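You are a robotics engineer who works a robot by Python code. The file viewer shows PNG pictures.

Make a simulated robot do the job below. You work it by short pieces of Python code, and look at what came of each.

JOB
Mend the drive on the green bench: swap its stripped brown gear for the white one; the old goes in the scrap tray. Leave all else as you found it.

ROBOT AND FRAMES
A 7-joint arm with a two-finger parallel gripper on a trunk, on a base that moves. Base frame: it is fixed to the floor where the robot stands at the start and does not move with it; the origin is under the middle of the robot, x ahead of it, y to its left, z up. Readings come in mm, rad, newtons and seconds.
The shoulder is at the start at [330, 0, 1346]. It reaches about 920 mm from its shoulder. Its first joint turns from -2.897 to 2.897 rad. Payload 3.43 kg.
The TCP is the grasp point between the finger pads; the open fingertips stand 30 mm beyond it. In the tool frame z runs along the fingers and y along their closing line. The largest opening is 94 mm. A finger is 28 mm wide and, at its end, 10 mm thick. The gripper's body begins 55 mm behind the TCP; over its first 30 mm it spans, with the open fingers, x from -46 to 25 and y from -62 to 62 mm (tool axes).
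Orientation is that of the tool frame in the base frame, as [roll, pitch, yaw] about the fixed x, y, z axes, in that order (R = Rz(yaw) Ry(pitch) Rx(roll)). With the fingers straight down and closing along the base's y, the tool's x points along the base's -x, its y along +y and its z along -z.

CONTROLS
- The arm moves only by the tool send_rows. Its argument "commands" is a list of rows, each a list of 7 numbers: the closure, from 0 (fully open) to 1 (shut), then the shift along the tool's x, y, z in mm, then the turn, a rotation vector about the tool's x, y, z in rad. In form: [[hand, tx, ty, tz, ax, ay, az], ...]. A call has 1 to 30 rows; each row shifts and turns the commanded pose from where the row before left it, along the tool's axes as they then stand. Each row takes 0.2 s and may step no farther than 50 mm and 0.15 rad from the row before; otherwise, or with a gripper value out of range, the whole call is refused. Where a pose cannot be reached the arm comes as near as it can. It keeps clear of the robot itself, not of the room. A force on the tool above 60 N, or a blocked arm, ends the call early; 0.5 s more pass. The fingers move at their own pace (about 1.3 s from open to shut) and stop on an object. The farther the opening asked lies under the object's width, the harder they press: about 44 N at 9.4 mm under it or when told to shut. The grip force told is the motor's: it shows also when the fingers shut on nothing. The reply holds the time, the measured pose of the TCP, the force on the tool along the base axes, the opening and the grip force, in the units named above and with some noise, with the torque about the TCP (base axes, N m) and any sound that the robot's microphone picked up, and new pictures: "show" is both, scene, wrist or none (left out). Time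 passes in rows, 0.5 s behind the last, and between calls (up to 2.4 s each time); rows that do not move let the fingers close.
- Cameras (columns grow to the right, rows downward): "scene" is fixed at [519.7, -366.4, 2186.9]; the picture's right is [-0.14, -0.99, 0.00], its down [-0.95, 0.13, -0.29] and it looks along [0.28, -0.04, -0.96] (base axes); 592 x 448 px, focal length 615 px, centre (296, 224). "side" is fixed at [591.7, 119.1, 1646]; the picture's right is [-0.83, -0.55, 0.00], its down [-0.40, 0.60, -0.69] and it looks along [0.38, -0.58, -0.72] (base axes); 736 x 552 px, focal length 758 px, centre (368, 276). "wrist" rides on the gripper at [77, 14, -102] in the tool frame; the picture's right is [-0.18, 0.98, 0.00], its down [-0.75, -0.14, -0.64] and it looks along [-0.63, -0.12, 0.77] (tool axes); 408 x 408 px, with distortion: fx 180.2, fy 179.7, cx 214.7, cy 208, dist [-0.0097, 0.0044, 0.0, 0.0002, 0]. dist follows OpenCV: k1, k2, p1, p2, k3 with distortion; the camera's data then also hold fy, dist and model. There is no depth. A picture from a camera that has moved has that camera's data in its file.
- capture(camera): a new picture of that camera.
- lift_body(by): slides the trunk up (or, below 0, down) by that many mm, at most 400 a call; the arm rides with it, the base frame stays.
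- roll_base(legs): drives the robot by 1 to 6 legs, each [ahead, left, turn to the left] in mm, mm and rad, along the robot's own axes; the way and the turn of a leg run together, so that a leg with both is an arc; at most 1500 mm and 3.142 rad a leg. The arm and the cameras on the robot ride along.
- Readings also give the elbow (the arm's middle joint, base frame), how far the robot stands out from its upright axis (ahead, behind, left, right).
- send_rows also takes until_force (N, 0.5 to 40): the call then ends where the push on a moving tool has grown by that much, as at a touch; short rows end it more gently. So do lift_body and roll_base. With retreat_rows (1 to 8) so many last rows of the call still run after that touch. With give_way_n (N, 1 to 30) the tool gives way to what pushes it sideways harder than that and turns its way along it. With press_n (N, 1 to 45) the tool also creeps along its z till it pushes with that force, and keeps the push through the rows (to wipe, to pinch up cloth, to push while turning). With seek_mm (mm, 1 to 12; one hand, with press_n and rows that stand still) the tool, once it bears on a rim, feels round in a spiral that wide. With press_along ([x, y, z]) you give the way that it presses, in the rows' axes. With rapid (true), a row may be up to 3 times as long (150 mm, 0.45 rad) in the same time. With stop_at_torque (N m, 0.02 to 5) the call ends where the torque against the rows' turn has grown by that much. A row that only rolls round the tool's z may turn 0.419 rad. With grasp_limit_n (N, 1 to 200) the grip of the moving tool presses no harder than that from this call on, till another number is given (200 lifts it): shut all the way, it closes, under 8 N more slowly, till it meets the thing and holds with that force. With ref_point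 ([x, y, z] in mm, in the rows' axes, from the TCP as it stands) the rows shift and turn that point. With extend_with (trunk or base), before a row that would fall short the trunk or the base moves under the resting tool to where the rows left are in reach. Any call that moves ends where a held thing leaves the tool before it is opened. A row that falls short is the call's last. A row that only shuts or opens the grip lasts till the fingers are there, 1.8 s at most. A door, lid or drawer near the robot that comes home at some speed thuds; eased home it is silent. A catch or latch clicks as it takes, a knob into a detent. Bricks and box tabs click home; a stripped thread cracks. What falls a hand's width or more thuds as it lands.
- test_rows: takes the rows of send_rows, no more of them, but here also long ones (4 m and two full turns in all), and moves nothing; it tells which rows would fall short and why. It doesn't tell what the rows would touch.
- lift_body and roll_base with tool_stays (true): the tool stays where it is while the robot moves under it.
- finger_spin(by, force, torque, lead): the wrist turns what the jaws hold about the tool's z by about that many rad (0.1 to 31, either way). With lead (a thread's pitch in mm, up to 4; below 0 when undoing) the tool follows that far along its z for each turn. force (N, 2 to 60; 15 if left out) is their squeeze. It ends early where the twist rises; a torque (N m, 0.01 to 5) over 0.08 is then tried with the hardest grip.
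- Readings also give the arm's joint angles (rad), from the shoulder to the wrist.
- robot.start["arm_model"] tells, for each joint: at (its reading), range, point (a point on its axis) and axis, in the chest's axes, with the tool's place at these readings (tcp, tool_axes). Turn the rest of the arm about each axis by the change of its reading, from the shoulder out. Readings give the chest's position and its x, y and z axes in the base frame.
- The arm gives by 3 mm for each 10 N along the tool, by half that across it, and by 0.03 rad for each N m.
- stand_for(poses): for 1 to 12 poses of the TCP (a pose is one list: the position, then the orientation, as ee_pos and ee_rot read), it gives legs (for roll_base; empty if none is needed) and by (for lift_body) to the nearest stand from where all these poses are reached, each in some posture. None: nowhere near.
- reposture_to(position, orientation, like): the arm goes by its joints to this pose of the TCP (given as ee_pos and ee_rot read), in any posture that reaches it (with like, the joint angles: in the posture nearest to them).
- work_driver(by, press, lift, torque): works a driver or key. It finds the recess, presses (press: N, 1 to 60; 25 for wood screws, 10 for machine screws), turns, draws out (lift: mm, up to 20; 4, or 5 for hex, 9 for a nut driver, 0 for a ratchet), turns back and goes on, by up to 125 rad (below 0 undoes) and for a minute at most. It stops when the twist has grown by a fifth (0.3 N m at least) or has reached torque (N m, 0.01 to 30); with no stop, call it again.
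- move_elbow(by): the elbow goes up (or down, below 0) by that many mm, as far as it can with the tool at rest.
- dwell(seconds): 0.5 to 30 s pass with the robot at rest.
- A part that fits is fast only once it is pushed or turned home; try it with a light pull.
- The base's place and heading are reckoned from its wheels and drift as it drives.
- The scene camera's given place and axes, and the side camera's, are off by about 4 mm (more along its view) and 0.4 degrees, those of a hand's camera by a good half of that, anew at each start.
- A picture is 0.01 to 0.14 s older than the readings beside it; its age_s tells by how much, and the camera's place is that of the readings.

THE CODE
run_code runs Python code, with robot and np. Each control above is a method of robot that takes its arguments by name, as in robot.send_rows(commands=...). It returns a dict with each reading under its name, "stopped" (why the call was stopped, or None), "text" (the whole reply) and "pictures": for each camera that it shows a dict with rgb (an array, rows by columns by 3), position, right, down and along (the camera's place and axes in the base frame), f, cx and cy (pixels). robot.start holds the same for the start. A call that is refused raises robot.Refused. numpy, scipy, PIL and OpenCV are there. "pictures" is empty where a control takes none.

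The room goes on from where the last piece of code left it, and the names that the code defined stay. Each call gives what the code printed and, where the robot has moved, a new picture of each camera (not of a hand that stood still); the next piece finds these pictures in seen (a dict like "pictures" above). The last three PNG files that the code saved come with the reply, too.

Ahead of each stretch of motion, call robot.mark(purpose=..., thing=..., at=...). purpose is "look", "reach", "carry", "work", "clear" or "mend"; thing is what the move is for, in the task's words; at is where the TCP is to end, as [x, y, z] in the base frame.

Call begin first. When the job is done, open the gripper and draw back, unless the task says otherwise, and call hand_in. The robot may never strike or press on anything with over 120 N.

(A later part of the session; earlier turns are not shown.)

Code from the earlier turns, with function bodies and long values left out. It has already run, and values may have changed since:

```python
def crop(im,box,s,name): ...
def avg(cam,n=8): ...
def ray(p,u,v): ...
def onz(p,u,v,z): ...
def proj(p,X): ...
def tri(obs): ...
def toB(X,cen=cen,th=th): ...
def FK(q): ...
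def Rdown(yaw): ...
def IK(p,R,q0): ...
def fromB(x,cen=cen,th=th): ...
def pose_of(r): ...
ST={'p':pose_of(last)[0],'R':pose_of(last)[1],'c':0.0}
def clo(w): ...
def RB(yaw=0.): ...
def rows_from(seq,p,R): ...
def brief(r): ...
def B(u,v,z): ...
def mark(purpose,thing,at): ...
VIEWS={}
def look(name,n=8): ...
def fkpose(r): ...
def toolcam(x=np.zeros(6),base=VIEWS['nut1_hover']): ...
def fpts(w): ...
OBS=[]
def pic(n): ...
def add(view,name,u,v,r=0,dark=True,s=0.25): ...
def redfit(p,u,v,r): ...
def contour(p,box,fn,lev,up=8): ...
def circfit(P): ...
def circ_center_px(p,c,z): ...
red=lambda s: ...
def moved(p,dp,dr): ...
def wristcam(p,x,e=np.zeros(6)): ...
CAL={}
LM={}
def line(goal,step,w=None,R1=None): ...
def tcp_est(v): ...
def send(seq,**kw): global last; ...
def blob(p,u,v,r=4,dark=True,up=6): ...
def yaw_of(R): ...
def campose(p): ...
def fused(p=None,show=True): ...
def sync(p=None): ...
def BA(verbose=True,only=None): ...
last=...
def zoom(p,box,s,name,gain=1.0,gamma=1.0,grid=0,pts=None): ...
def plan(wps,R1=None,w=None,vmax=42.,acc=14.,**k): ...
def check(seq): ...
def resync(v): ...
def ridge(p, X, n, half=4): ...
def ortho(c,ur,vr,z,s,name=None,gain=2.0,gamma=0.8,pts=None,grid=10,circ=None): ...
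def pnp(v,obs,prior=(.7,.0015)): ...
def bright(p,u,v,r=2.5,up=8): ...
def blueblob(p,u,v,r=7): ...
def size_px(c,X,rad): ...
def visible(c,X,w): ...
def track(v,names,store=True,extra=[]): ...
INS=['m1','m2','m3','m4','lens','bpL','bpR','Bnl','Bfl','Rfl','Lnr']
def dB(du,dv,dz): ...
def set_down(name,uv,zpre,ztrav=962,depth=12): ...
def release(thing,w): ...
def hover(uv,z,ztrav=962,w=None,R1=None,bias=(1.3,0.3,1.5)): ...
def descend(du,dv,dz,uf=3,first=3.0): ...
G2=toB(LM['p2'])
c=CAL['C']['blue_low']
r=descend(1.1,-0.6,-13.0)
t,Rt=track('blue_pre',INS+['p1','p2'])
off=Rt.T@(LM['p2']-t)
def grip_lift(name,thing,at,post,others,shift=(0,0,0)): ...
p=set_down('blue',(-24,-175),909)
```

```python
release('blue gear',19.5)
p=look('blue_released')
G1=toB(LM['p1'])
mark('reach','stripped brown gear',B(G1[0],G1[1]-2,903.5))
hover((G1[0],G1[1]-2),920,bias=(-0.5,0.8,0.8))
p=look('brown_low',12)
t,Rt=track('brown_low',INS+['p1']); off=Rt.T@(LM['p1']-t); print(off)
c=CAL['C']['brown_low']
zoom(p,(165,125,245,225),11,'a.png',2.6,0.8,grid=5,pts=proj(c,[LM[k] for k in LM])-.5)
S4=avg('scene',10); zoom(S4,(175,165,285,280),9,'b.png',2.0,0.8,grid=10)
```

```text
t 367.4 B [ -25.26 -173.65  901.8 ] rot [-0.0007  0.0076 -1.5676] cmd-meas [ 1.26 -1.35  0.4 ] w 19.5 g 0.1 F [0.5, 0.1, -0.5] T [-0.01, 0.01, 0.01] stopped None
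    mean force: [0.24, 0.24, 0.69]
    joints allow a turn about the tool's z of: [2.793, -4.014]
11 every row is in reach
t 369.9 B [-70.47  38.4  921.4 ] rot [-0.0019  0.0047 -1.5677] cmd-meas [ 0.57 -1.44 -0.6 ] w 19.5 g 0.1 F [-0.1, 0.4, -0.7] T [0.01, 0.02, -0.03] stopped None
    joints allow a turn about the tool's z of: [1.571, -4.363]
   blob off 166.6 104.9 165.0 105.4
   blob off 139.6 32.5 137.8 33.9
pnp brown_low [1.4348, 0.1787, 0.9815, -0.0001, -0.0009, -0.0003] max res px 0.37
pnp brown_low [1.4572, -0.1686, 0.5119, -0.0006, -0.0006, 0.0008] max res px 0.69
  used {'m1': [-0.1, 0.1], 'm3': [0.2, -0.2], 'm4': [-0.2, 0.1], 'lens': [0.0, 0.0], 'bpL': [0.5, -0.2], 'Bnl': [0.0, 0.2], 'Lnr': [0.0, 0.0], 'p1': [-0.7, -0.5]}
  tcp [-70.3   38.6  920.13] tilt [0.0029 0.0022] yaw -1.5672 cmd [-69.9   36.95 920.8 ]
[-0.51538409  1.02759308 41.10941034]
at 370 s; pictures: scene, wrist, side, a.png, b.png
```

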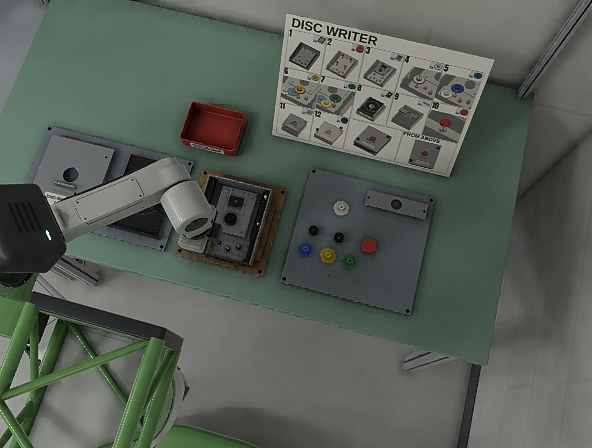

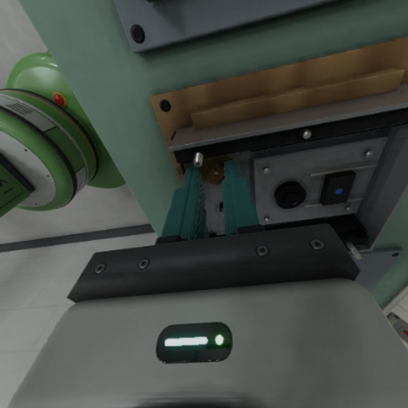

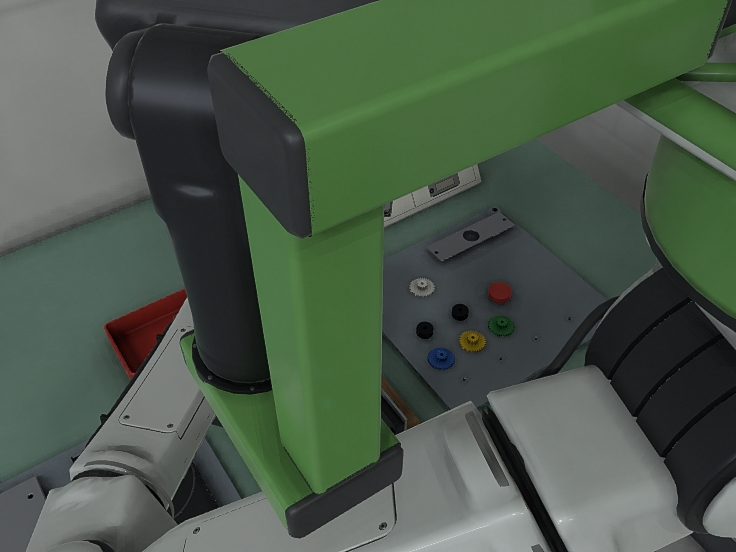

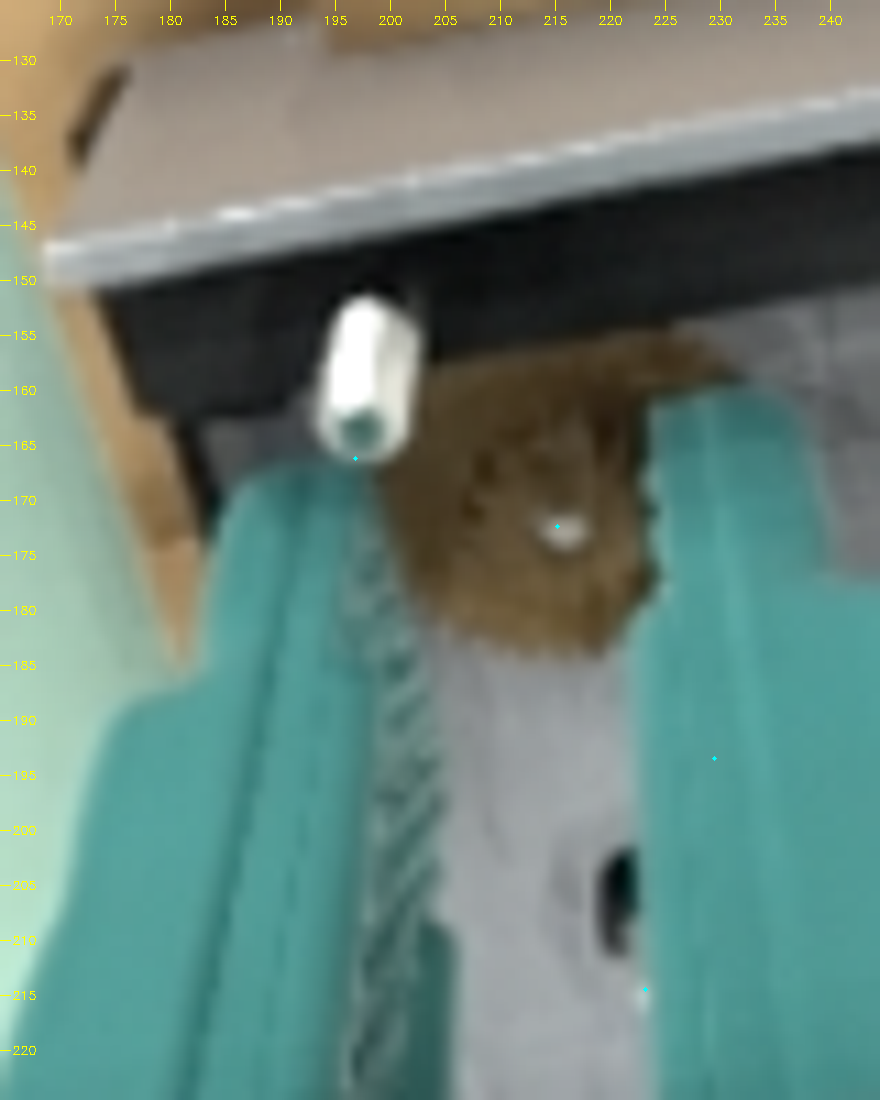

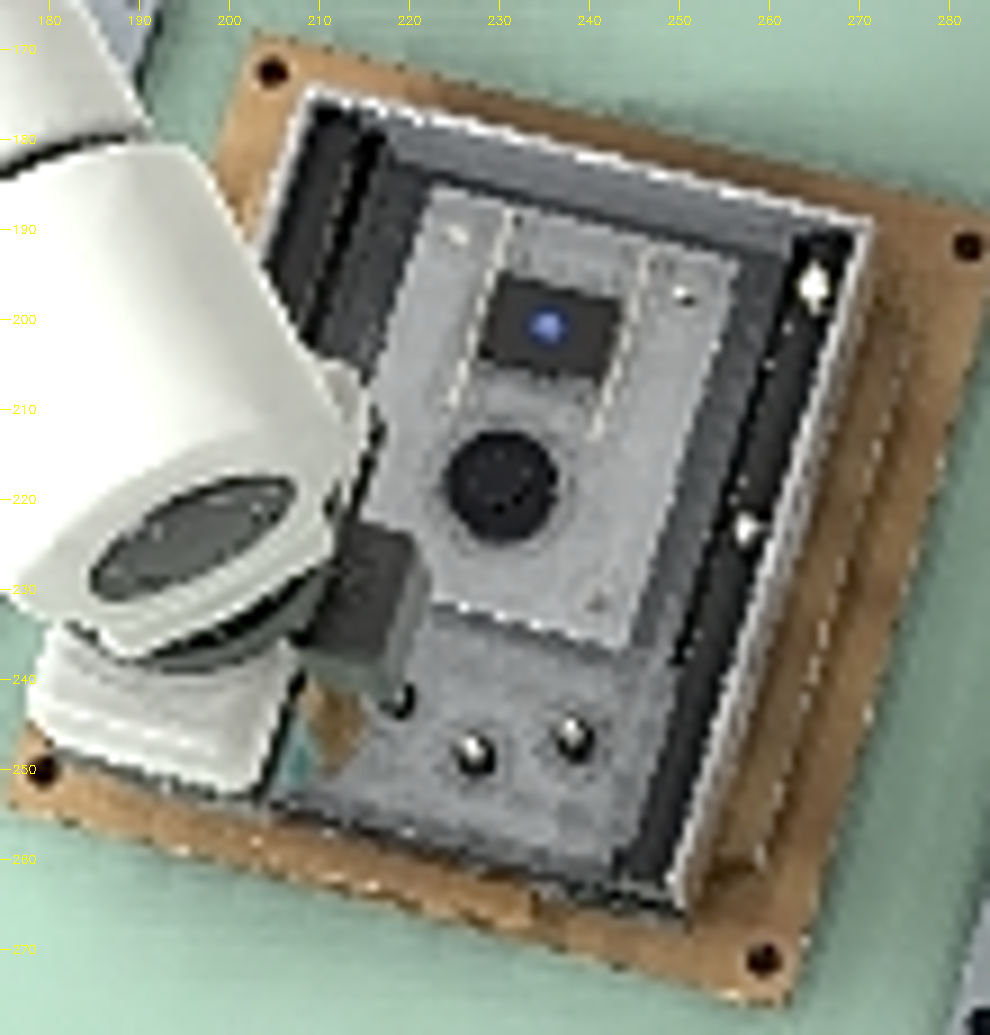

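```python
r=descend(0.9,-1.6,-16.7)
p=look('brown_pre',12)
t,Rt=track('brown_pre',INS+['p1']); off=Rt.T@(LM['p1']-t); print(off)
zoom(p,(165,125,245,225),11,'a.png',2.6,0.8,grid=5,pts=proj(CAL['C']['brown_pre'],[LM[k] for k in LM])-.5)
BA(False,only=['p1','p2','p3','p4','m1','m2','m3','m4','lens','bpL','bpR','Bnl'])
t,Rt=tcp_est('brown_pre'); print(Rt.T@(LM['p1']-t))
```

```text
t 372.2 B [-70.89  36.05 904.7 ] rot [ 0.001   0.0035 -1.5677] cmd-meas [ 1.89 -0.69 -0.6 ] w 19.5 g 0.0 F [0.1, 0.0, -0.1] T [-0.01, 0.01, 0.0] stopped None
    joints allow a turn about the tool's z of: [1.745, -4.538]
   blob off 125.0 24.5 123.3 23.6
pnp brown_pre [0.4467, -0.4759, -0.2341, -0.0005, -0.0, 0.0001] max res px 0.65
pnp brown_pre [0.3931, -0.5196, -0.3781, -0.0009, -0.0001, 0.0005] max res px 0.71
  used {'m1': [-0.1, 0.1], 'm3': [0.1, 0.2], 'lens': [-0.1, 0.0], 'bpL': [0.6, -0.5], 'Bnl': [-0.0, 0.1], 'Lnr': [0.0, 0.1], 'p1': [-0.7, -0.5]}
  tcp [-69.3   35.56 903.49] tilt [0.0016 0.0019] yaw -1.5674 cmd [-69.    35.35 904.1 ]
[ 2.57317889 -0.03305045 24.48577186]
wrist [0.3791, 1.1371, -0.4854, 0.0017, 0.0002, 0.0015] sd [0.2767, 0.2112, 0.3795, 0.0009, 0.0013, 0.0012] pad 1.11 zmat 867.48 0.4 cost 79.5
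  Bnl [-98.68  94.83 865.29] [0.26 0.26 0.39]
  bpL [ -4.33  67.95 903.55] [0.24 0.24 0.5 ]
  bpR [ -4.   -60.02 903.51] [0.24 0.46 0.53]
  lens [ 37.91   4.1  887.42] [0.27 0.38 0.59]
  m1 [-25.56  34.06 882.  ] [0.21 0.26 0.58]
  m2 [-25.27 -25.51 882.05] [0.24 0.41 0.63]
  m3 [ 56.18  34.76 881.99] [0.35 0.35 0.6 ]
  m4 [ 56.56 -25.3  882.12] [0.31 0.51 0.61]
  p1 [-69.18  38.06 879.59] [0.25 0.24 0.66]
  p2 [-59.6   15.47 882.89] [0.24 0.26 0.57]
  p3 [-69.16  -7.13 886.22] [0.31 0.33 0.7 ]
  p4 [-59.41 -30.01 889.53] [0.41 0.5  0.98]
  resid ('w1', 'nutF') [1.57 0.86]
[ 2.53166664  0.34418476 23.80316111]
at 372 s; pictures: scene, wrist, side, a.png
```

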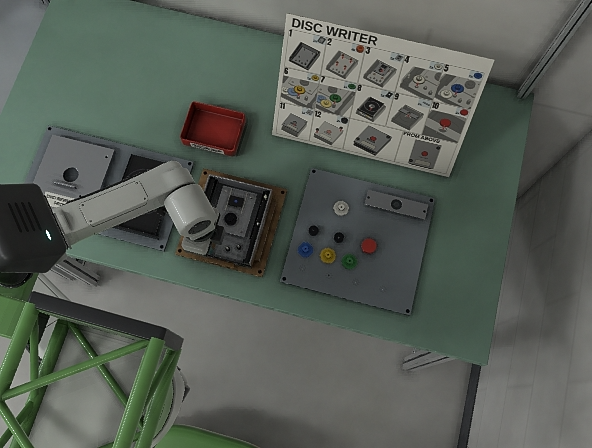

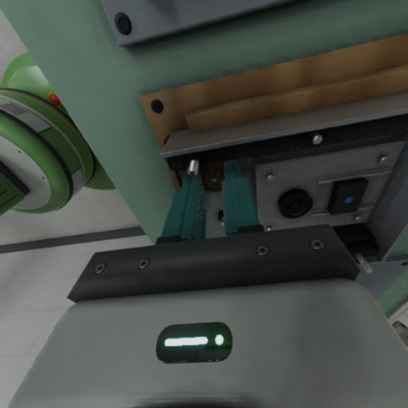

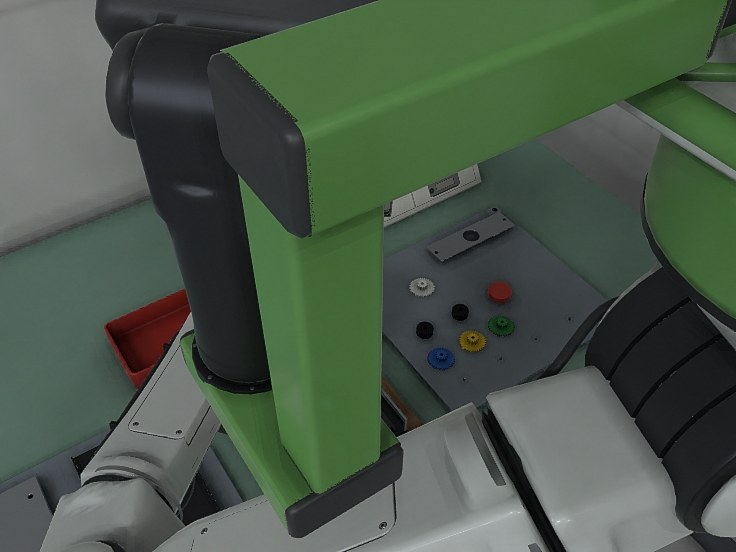

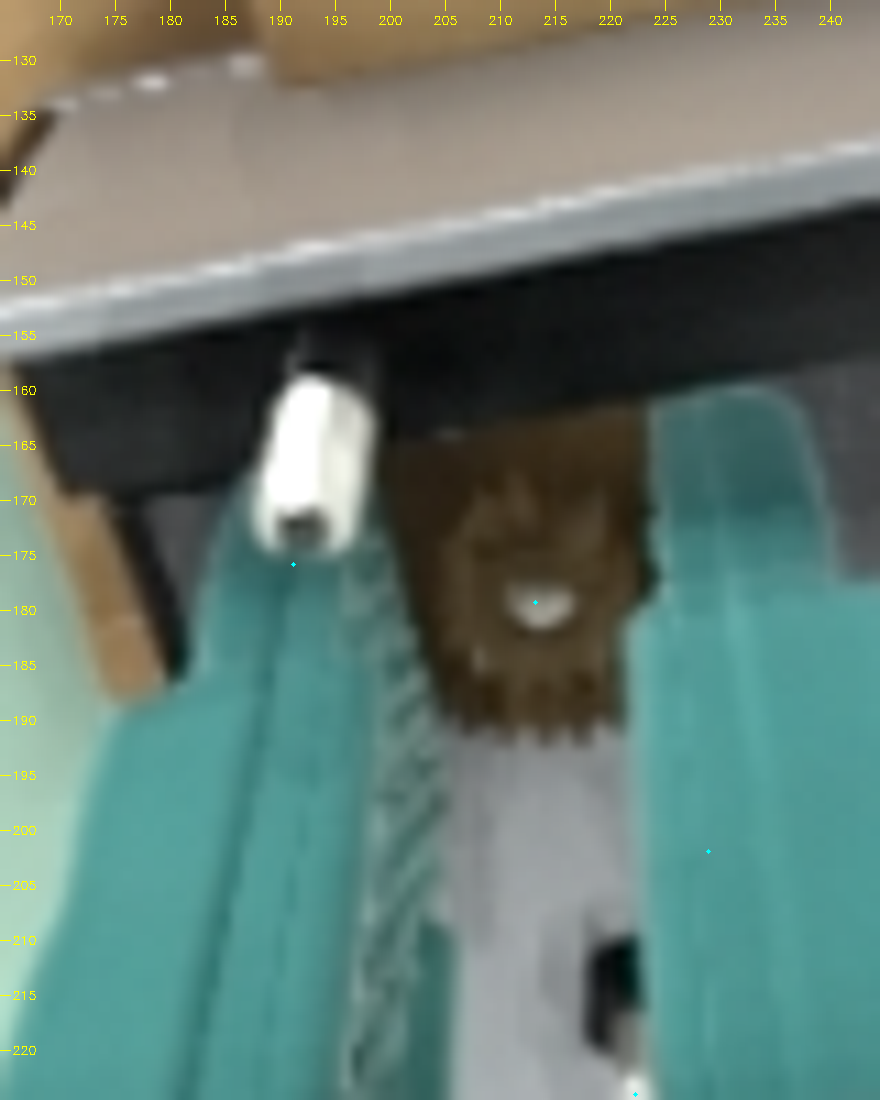

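```python
C=CAL['C']
cs=[tri([(C['S'],*a),(C['D'],*b)])[0] for a,b in(((190.5,101.5),(104,326.5)),((245.5,113.5),(193.5,285.5)),((235,150.5),(226,329)),((180.5,137.5),(133,374)))]
print([toB(x).round(0).tolist() for x in cs]); SC=toB(np.mean(cs,0)); print(SC)
p=grip_lift('brown','stripped brown gear',B(SC[0],SC[1],896),'p1',[])
zoom(p,(165,125,245,225),11,'a.png',2.6,0.8,grid=5)
zoom(VIEWS['brown_grip'],(165,125,245,225),11,'b.png',2.6,0.8,grid=5)
```

```text
[[240.0, 173.0, 897.0], [249.0, 44.0, 890.0], [153.0, 41.0, 891.0], [149.0, 169.0, 894.0]]
[197.8356858  106.34156559 892.99803951]
t 373.3 B [-70.98  36.01 904.7 ] rot [-0.0011  0.0027 -1.5677] cmd-meas [ 1.98 -0.66 -0.6 ] w 12.7 g 19.1 F [0.0, -0.1, 0.5] T [-0.03, 0.02, 0.01] stopped None
    mean force: [0.3, -0.24, 0.44]
    joints allow a turn about the tool's z of: [1.745, -4.538]
   blob off 124.9 24.3 123.3 23.6
pnp brown_grip [0.4486, -0.5841, -0.5237, -0.0003, 0.0002, 0.0001] max res px 0.33
pnp brown_grip [0.4281, -0.5951, -0.5318, -0.0003, 0.0002, 0.0003] max res px 0.34
  used {'m1': [0.3, -0.2], 'm3': [-0.1, 0.1], 'lens': [-0.1, 0.1], 'bpL': [0.1, -0.3], 'Bnl': [0.0, 0.1], 'Lnr': [-0.0, 0.0]}
  tcp [-69.41  35.47 903.35] tilt [0.0018 0.0024] yaw -1.5678 cmd [-69.    35.35 904.1 ]
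post in tool [ 2.57  0.31 23.76]
t 375.1 B [-70.43  34.94 919.4 ] rot [-0.0021  0.0022 -1.5677] cmd-meas [ 1.42  0.41 -0.3 ] w 12.7 g 19.0 F [-1.0, 0.0, -0.3] T [0.0, 0.01, -0.01] stopped None
    joints allow a turn about the tool's z of: [1.571, -4.363]
pnp brown_lift [-0.304, 0.323, 0.6115, 0.0006, 0.0005, 0.0003] max res px 0.23
pnp brown_lift [-0.2987, 0.3366, 0.6624, 0.0007, 0.0005, 0.0002] max res px 0.24
  used {'m1': [-0.0, -0.1], 'm3': [0.1, 0.0], 'm4': [-0.0, -0.2], 'lens': [-0.1, 0.1], 'bpL': [0.2, -0.0], 'Bnl': [0.0, 0.2], 'Lnr': [-0.1, -0.1]}
  tcp [-69.33  34.72 918.85] tilt [0.0002 0.0022] yaw -1.5678 cmd [-69.    35.35 919.1 ]
post in tool [ 3.36  0.24 39.25]
at 375 s; pictures: scene, wrist, side, a.png, b.png
```

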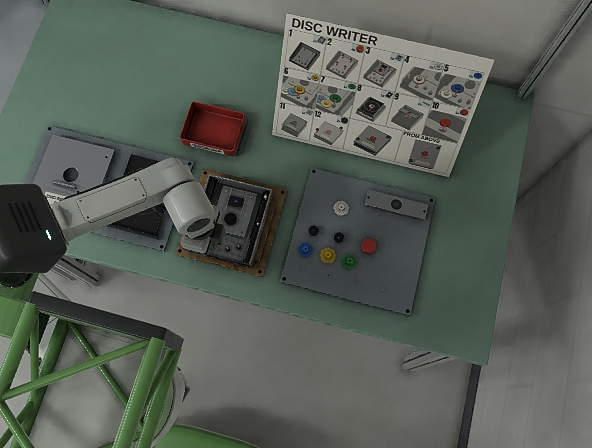

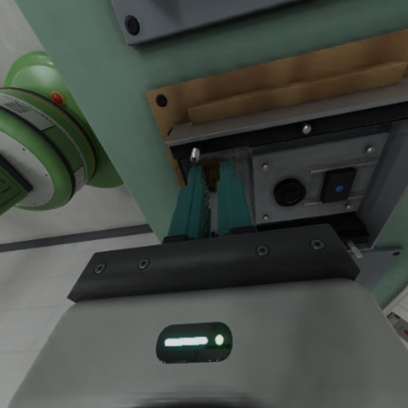

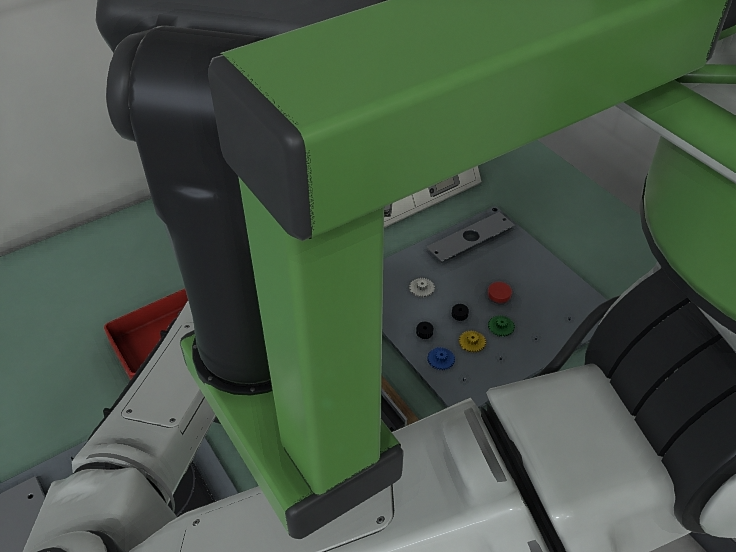

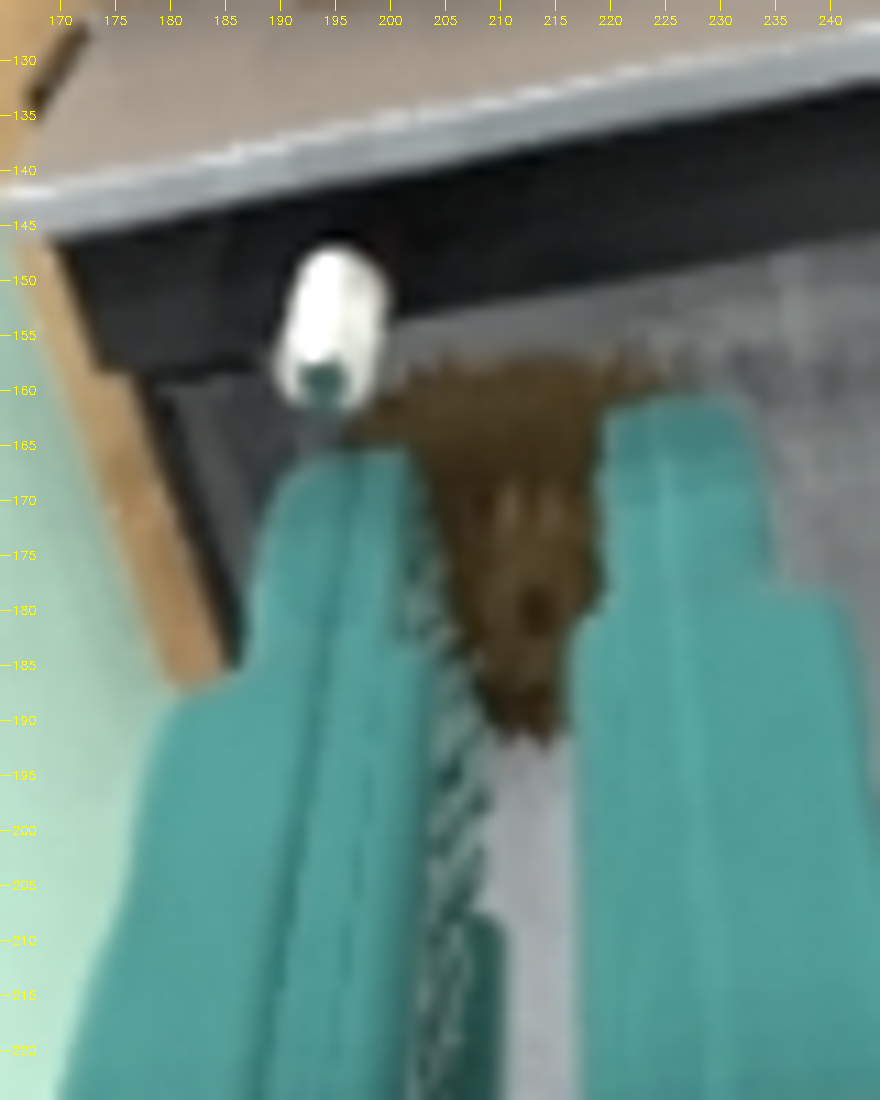

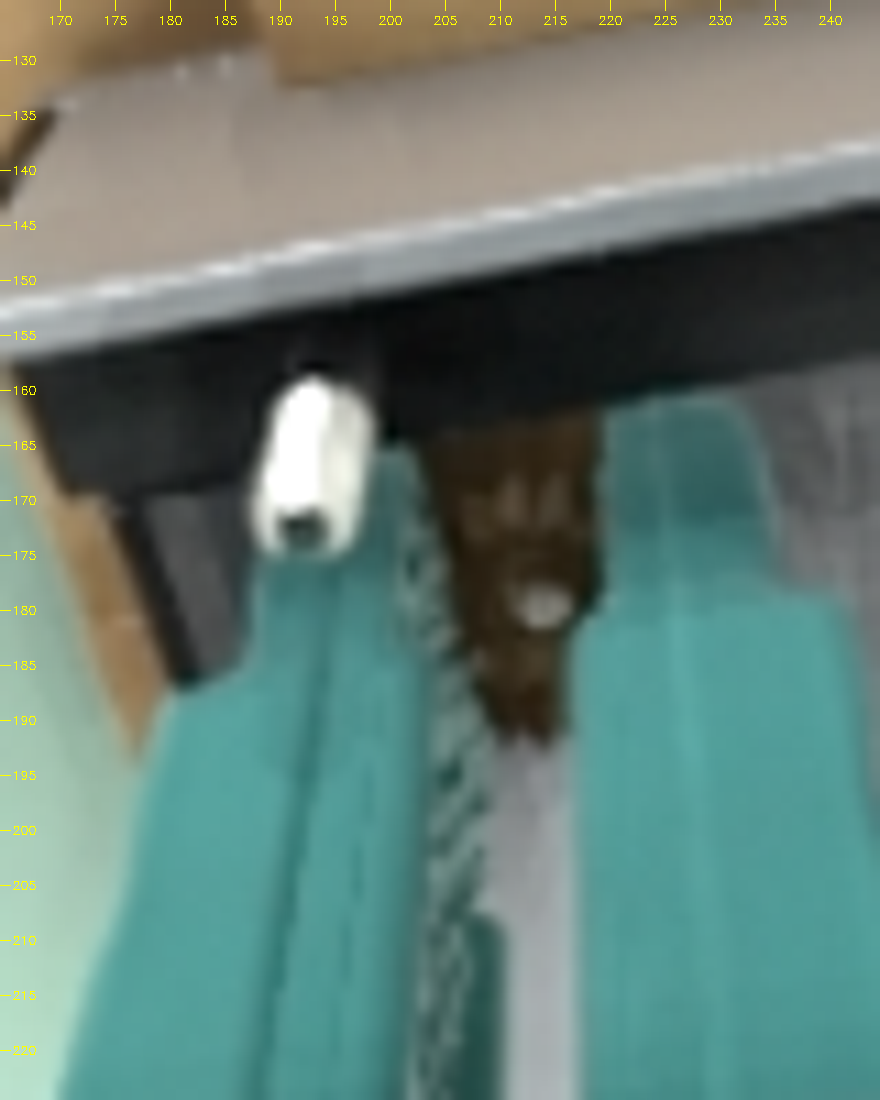

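```python
p=set_down('brown',(196,104),908,ztrav=968,depth=18)
print(toB(last['elbow']),last['joint angles'])
zoom(p,(0,0,408,260),3.3,'b.png',1.8,0.8,grid=20)
```

```text
12 every row is in reach
t 377.9 B [196.44 103.3  906.2 ] rot [ 0.0004  0.0021 -1.5687] cmd-meas [-0.44  0.7   1.8 ] w 12.7 g 18.4 F [0.0, 0.1, 0.3] T [0.06, -0.01, -0.02] stopped None
    joints allow a turn about the tool's z of: [1.571, -4.538]
t 380.4 B [195.32 104.67 897.6 ] rot [ 0.0004  0.0021 -1.5687] cmd-meas [ 0.68 -0.67  0.  ] w 12.7 g 18.8 F [-0.8, 0.1, 1.6] T [0.0, -0.01, 0.03] stopped stopped in row 10: the force on the tool changed by as much as was asked; the commanded pose now lies on the row's line, as far along as the tool got
    joints allow a turn about the tool's z of: [1.571, -4.538]
    stopped in row 10: the force on the tool changed by as much as was asked; the commanded pose now lies on the row's line, as far along as the tool got
   cam [196.64 103.89 897.68] [ 0.0032  0.0019 -0.    ] yaw -1.5685
   ee [195.32 104.67 897.6 ] [ 0.0015  0.0011 -0.0002] yaw -1.5685
   fk [195.11 104.25 898.13] [0.0013 0.002  0.0003] yaw -1.5685
   cmd [196.  104.  897.6] [ 0.     -0.      0.0017] yaw -1.5685
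[-112.30031809  170.94247875 1207.1       ] [-0.728, 1.19, 1.616, 0.796, -1.321, -1.279, 1.452]
at 380 s; pictures: scene, wrist, side, b.png
```

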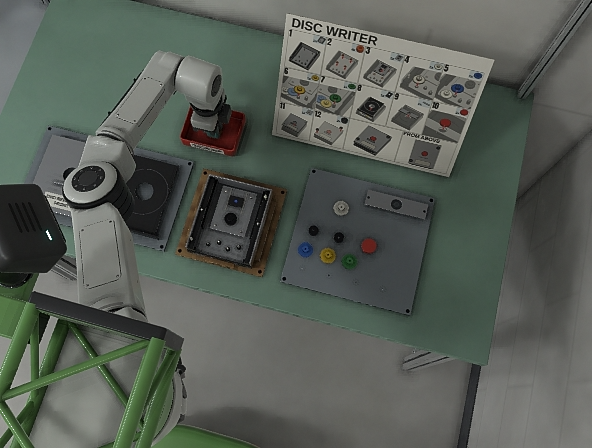

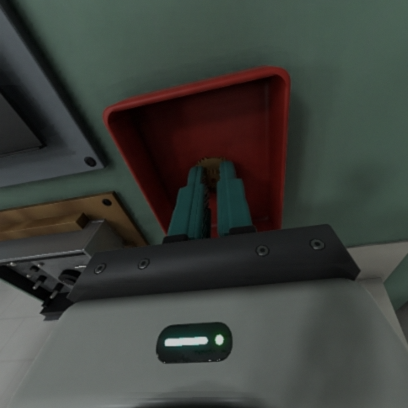

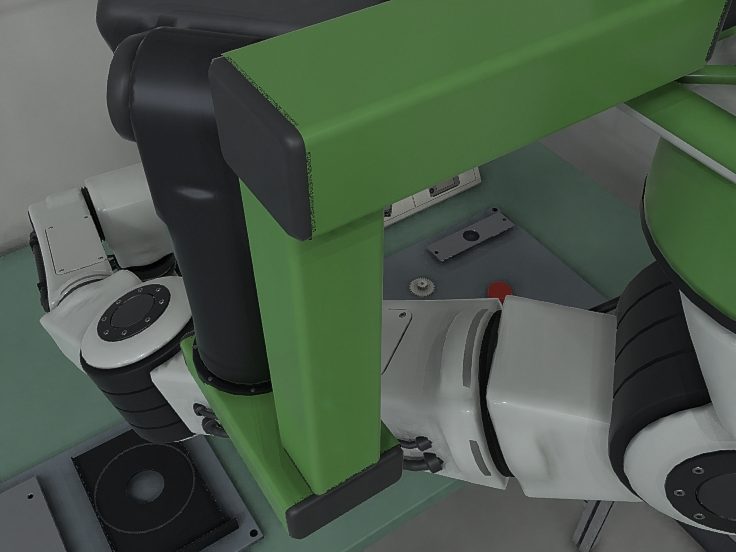

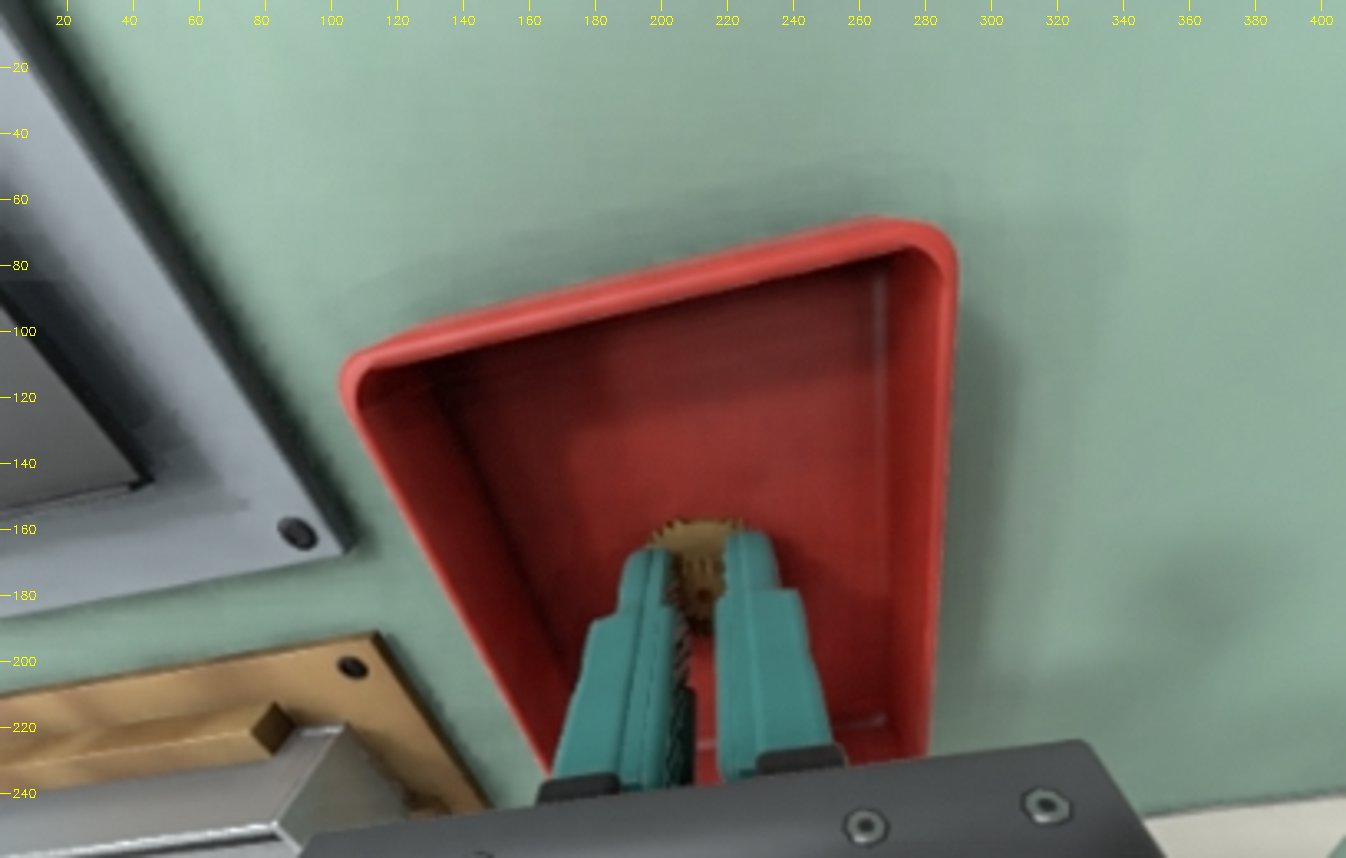

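```python
release('stripped brown gear',22)
GW=toB(LM['white'])
mark('reach','white gear',B(GW[0],GW[1]-2,901.5))
hover((GW[0],GW[1]-2),914,ztrav=966,bias=(1.0,0.0,1.0))
p=look('white_low',12); fused(p)
c=wristcam(p,CAL['w'])
zoom(p,(165,125,245,215),11,'a.png',1.6,0.9,grid=5,pts=proj(c,[LM[k] for k in LM])-.5)
zoom(p,(0,0,408,260),3.3,'b.png',1.8,0.8,grid=20,pts=proj(c,[LM[k] for k in LM])-.5)
```

```text
t 381.2 B [194.87 102.64 897.4 ] rot [ 0.0004  0.0021 -1.5687] cmd-meas [1.13 1.36 0.2 ] w 21.9 g 0.1 F [0.4, 0.2, 0.8] T [-0.01, 0.0, 0.02] stopped None
    mean force: [0.19, -0.02, 0.77]
    joints allow a turn about the tool's z of: [1.571, -4.538]
14 every row is in reach
t 384.4 B [  86.69 -228.13  915.6 ] rot [ 0.0005  0.0045 -1.5687] cmd-meas [ 2.55  0.08 -0.6 ] w 21.9 g 0.1 F [-0.8, 0.1, -1.0] T [-0.01, -0.02, 0.0] stopped None
    joints allow a turn about the tool's z of: [2.443, -4.189]
   cam [  88.79 -228.93  914.94] [ 0.0025  0.0025 -0.    ] yaw -1.5674
   ee [  86.69 -228.13  915.6 ] [ 0.0032  0.0025 -0.0012] yaw -1.5674
   fk [  87.06 -226.66  916.18] [0.0025 0.0027 0.0007] yaw -1.5674
   cmd [  89.24 -228.05  915.  ] [ 0.     -0.      0.0006] yaw -1.5674
at 384 s; pictures: scene, wrist, side, a.png, b.png
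```

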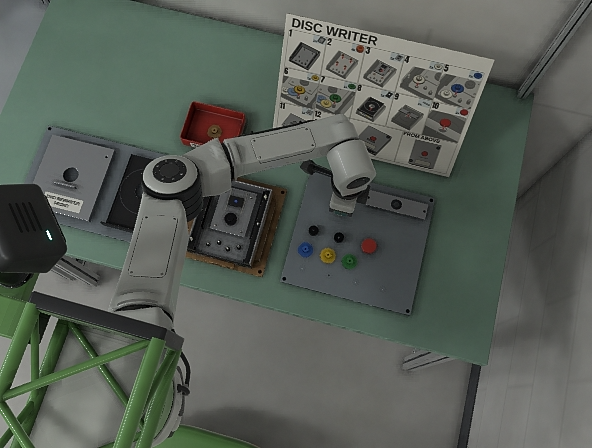

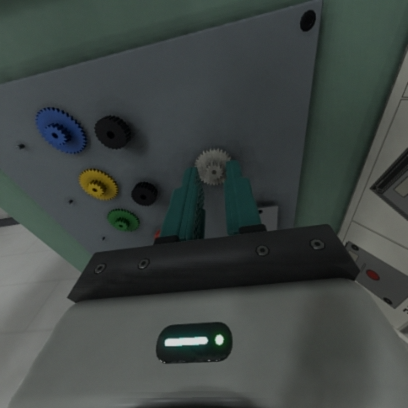

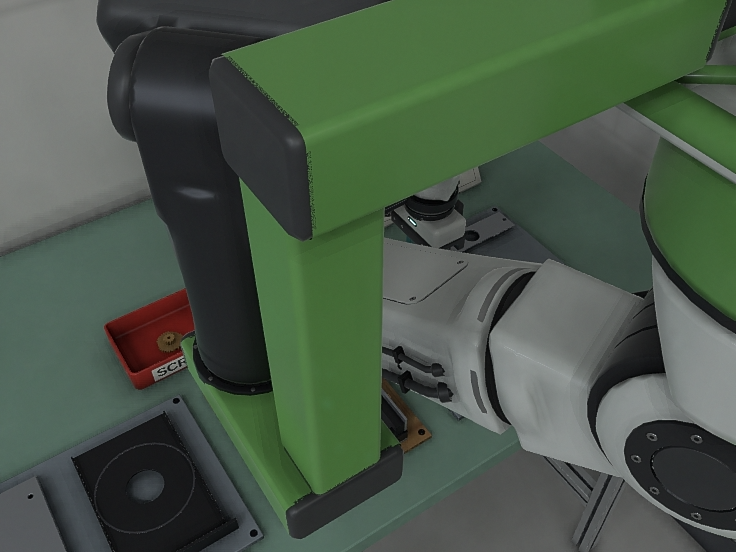

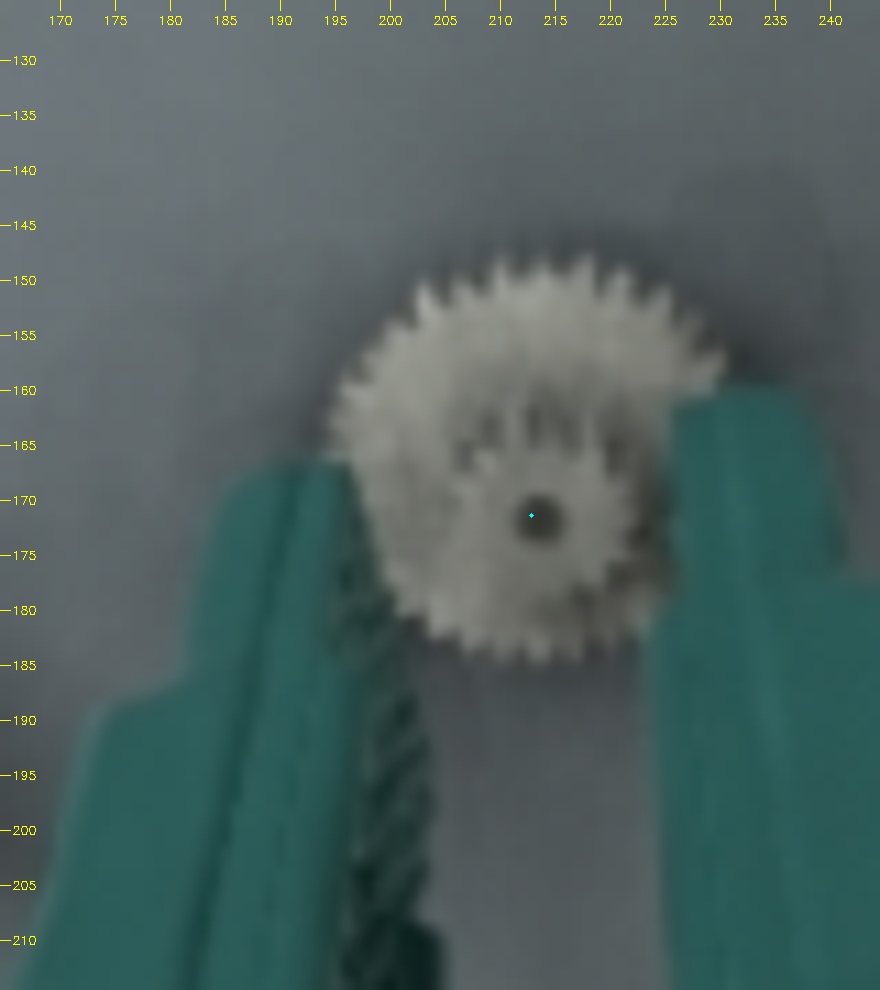

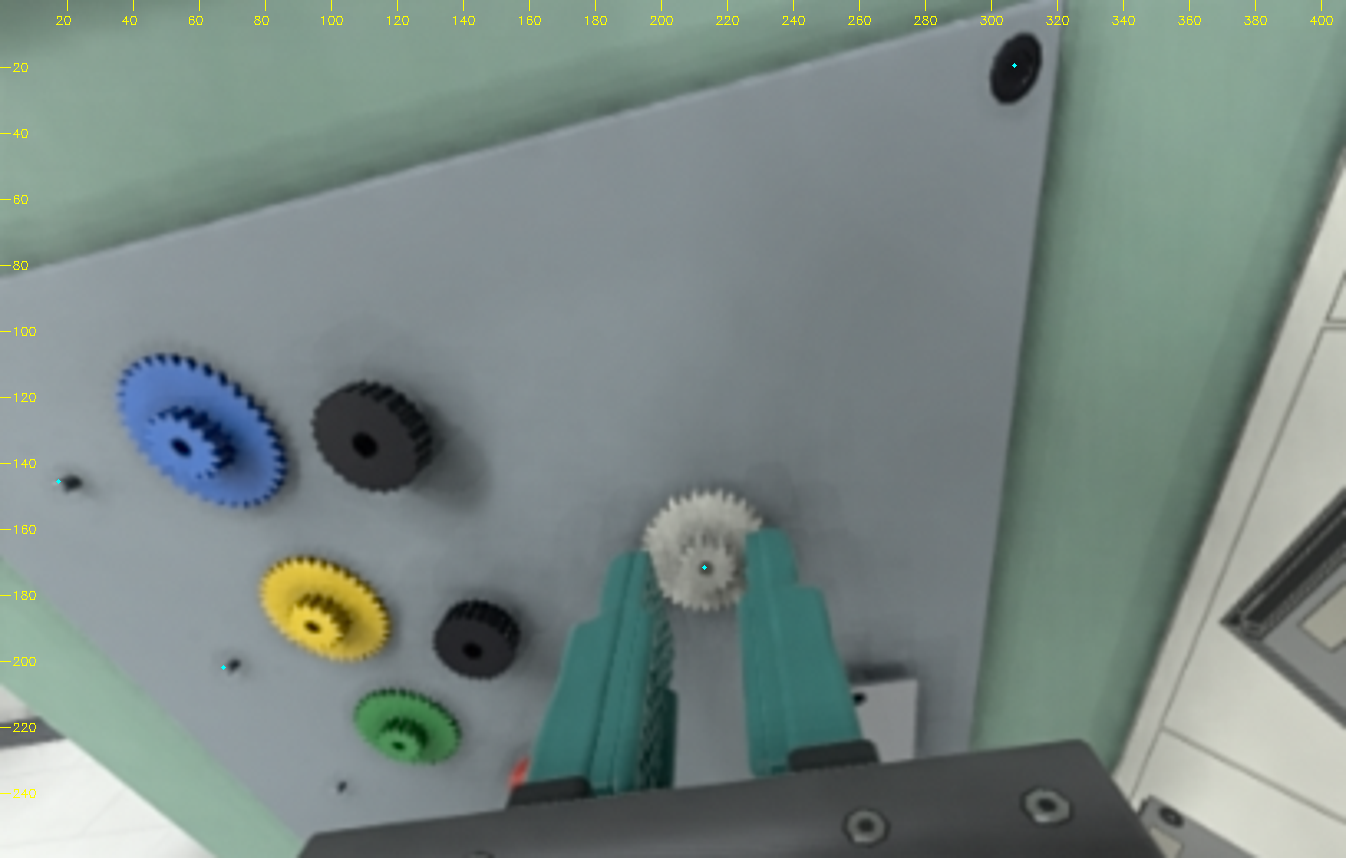

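```python
def intool(u,v,z): return onz(toolcam(CAL['w']),u+.5,v+.5,z)
v='white_low'
add(v,'white',213.5,171.7,s=.3); add(v,'Rfl',307.4,20.2,10)
for k,(a,b) in dict(gB=(54.5,135),gY=(94.3,189.3),gG=(120.5,225.3),n1=(110,134.3),n2=(142.7,196.7)).items(): add(v,k,a,b,3,s=.4)
pnp(v,[(LM['white'],213.5,171.7,.3),(LM['Rfl'],307.4,20.2,.4)],(.9,.002)); t,Rt=tcp_est(v); off=Rt.T@(LM['white']-t); print(toB(t),off)
for k,z in(('gB',877.3),('gY',877.3),('gG',877.3),('n1',880),('n2',880)):
    o=[o for o in OBS if o[0]==v and o[1]==k][0]; LM[k]=onz(CAL['C'][v],o[2],o[3],z); print(k,toB(LM[k]).round(1))
OBS[:]=[o for o in OBS if o[1] not in('gB','gY','gG','n1','n2')]
r=descend(off[1],off[0]-2.2,-(off[2]-24.3))
p=look('white_pre',12)
zoom(p,(165,135,245,215),11,'a.png',1.6,0.9,grid=5)
if r['stopped']: ST_up=0.8
else: ST_up=0
g=ST['p']+[0,0,ST_up]
r=send([(g,ST['R'],1.0)]*(2 if ST_up else 1),grasp_limit_n=22)
p=look('white_grip',12); fused(p)
zoom(p,(190,145,235,200),18,'b.png',2.2,0.8,grid=5)
```

```text
pnp white_low [-0.2331, 0.5433, -0.0173, 0.0004, 0.0001, -0.0003] max res px 0.07
[  88.31443153 -228.47767613  914.90060552] [ 2.36735374  0.06647628 37.3829417 ]
gB [ -25.7 -173.4  877.3]
gY [ -25.9 -224.5  877.3]
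gG [ -26.3 -273.7  877.3]
n1 [  18.4 -180.2  880. ]
n2 [  17.5 -238.9  880. ]
t 386.1 B [  86.46 -228.33  903.8 ] rot [ 0.0004  0.0021 -1.5687] cmd-meas [ 2.85  0.45 -1.88] w 21.9 g 0.0 F [-0.2, 0.6, 0.5] T [0.02, -0.02, 0.01] stopped None
    joints allow a turn about the tool's z of: [2.443, -4.014]
t 387.3 B [  86.43 -228.02  903.4 ] rot [-0.0007  0.0016 -1.5687] cmd-meas [ 2.88  0.14 -1.48] w 12.8 g 19.2 F [-0.2, 1.0, 0.8] T [-0.01, -0.01, 0.03] stopped None
    mean force: [0.03, 0.27, 0.49]
    joints allow a turn about the tool's z of: [2.443, -4.014]
   cam [  87.72 -228.01  902.49] [0.0003 0.0024 0.    ] yaw -1.5696
   ee [  86.43 -228.02  903.4 ] [0.0006 0.0015 0.0009] yaw -1.5696
   fk [  86.7  -227.21  903.76] [0.0003 0.0014 0.0011] yaw -1.5696
   cmd [  89.31 -227.88  901.92] [ 0.     -0.      0.0028] yaw -1.5696
at 387 s; pictures: scene, wrist, side, a.png, b.png
```

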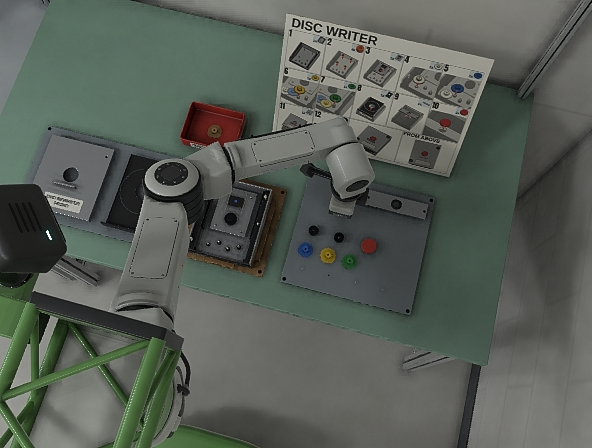

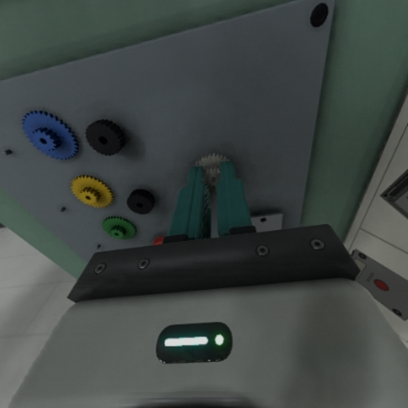

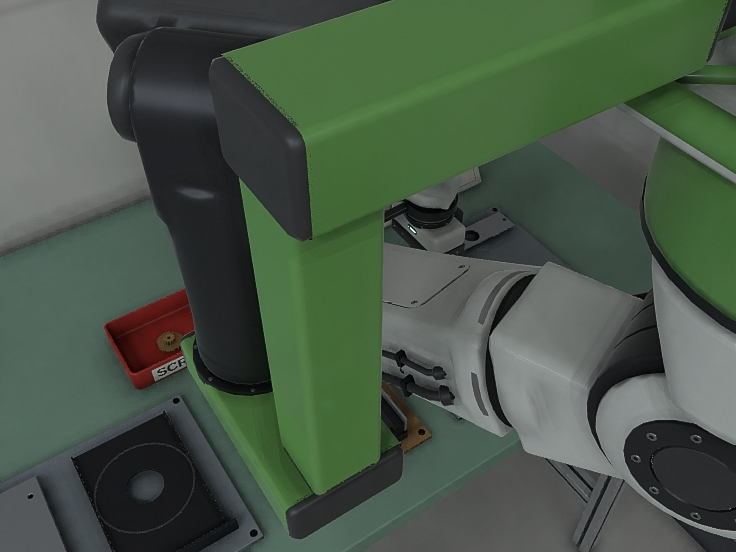

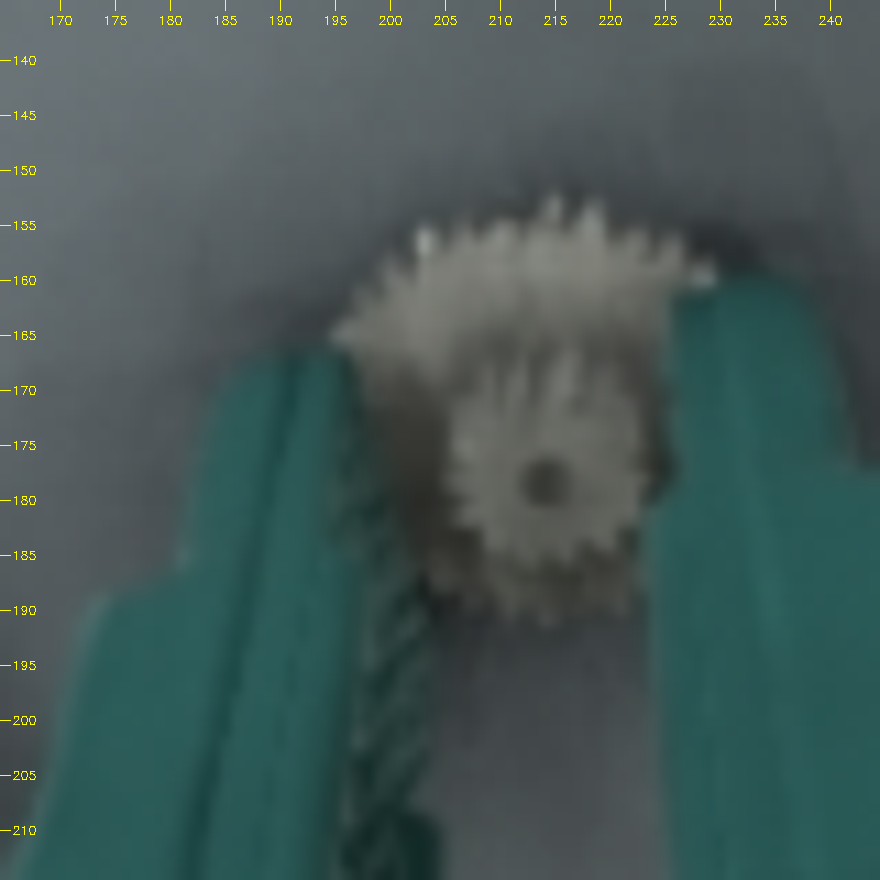

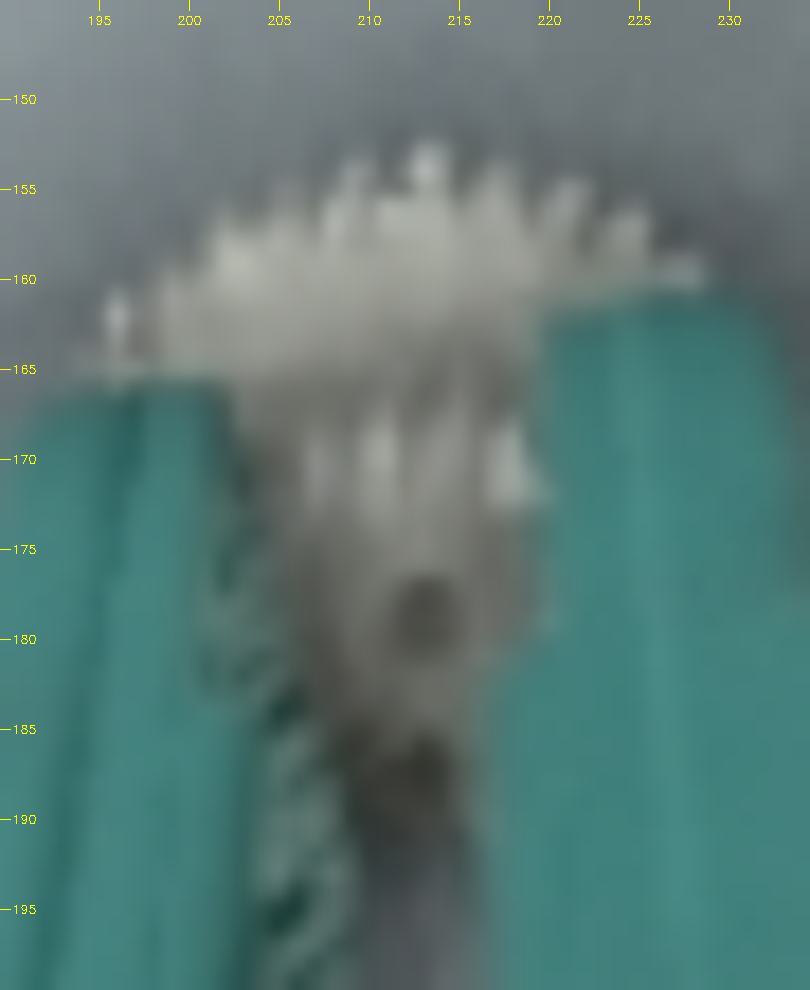

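```python
print('refs',intool(212.9,180.3,24.2),intool(213.3,179.5,25.2),intool(213.3,179.8,23.8))
HW=intool(213.1,178.7,25.3); print(HW)
G1=toB(LM['p1'])
mark('carry','white gear',B(G1[0],G1[1]-HW[0],904.8))
seq=plan([np.r_[ST['p'][:2],968],B(G1[0]+0.1,G1[1]-HW[0]-0.3,968),B(G1[0]+0.1,G1[1]-HW[0]-0.3,922)],blend=25,vend=8,endlen=14)
check(seq); r=send(seq)
p=look('white_over',12)
t,Rt=track('white_over',INS); off=Rt.T@(LM['p1']-t); print(off,'err',off[:2]-HW[:2])
zoom(p,(165,135,245,225),11,'a.png',2.6,0.8,grid=5,pts=proj(CAL['C']['white_over'],[LM[k] for k in LM])-.5)
```

```text
refs [ 1.78515379 -0.41082531 24.2       ] [ 1.87427154 -0.06788662 25.2       ] [ 2.4259176   0.04587306 23.8       ]
[ 2.58719411 -0.09791309 25.3       ]
14 every row is in reach
t 390.6 B [-72.58  36.97 923.7 ] rot [-0.0007  0.0016 -1.5687] cmd-meas [ 3.5  -1.79 -1.7 ] w 12.8 g 18.9 F [0.5, 0.0, 0.4] T [-0.01, 0.01, -0.03] stopped None
    joints allow a turn about the tool's z of: [1.396, -4.363]
pnp white_over [0.3723, -0.7395, -0.0552, 0.0003, 0.0003, 0.0003] max res px 0.86
pnp white_over [0.3727, -0.7697, -0.1198, 0.0002, 0.0003, 0.0004] max res px 0.85
  used {'m1': [0.4, 0.2], 'm3': [0.3, -0.0], 'm4': [-0.9, -0.1], 'lens': [-0.0, -0.0], 'bpL': [0.2, -0.2], 'Bnl': [0.0, 0.1], 'Lnr': [-0.0, 0.0]}
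  tcp [-71.08  36.12 923.27] tilt [0.0005 0.0028] yaw -1.569 cmd [-69.08  35.17 922.  ]
[ 1.96776033  2.02724101 43.67458258] err [-0.61943378  2.1251541 ]
at 391 s; pictures: scene, wrist, side, a.png
```

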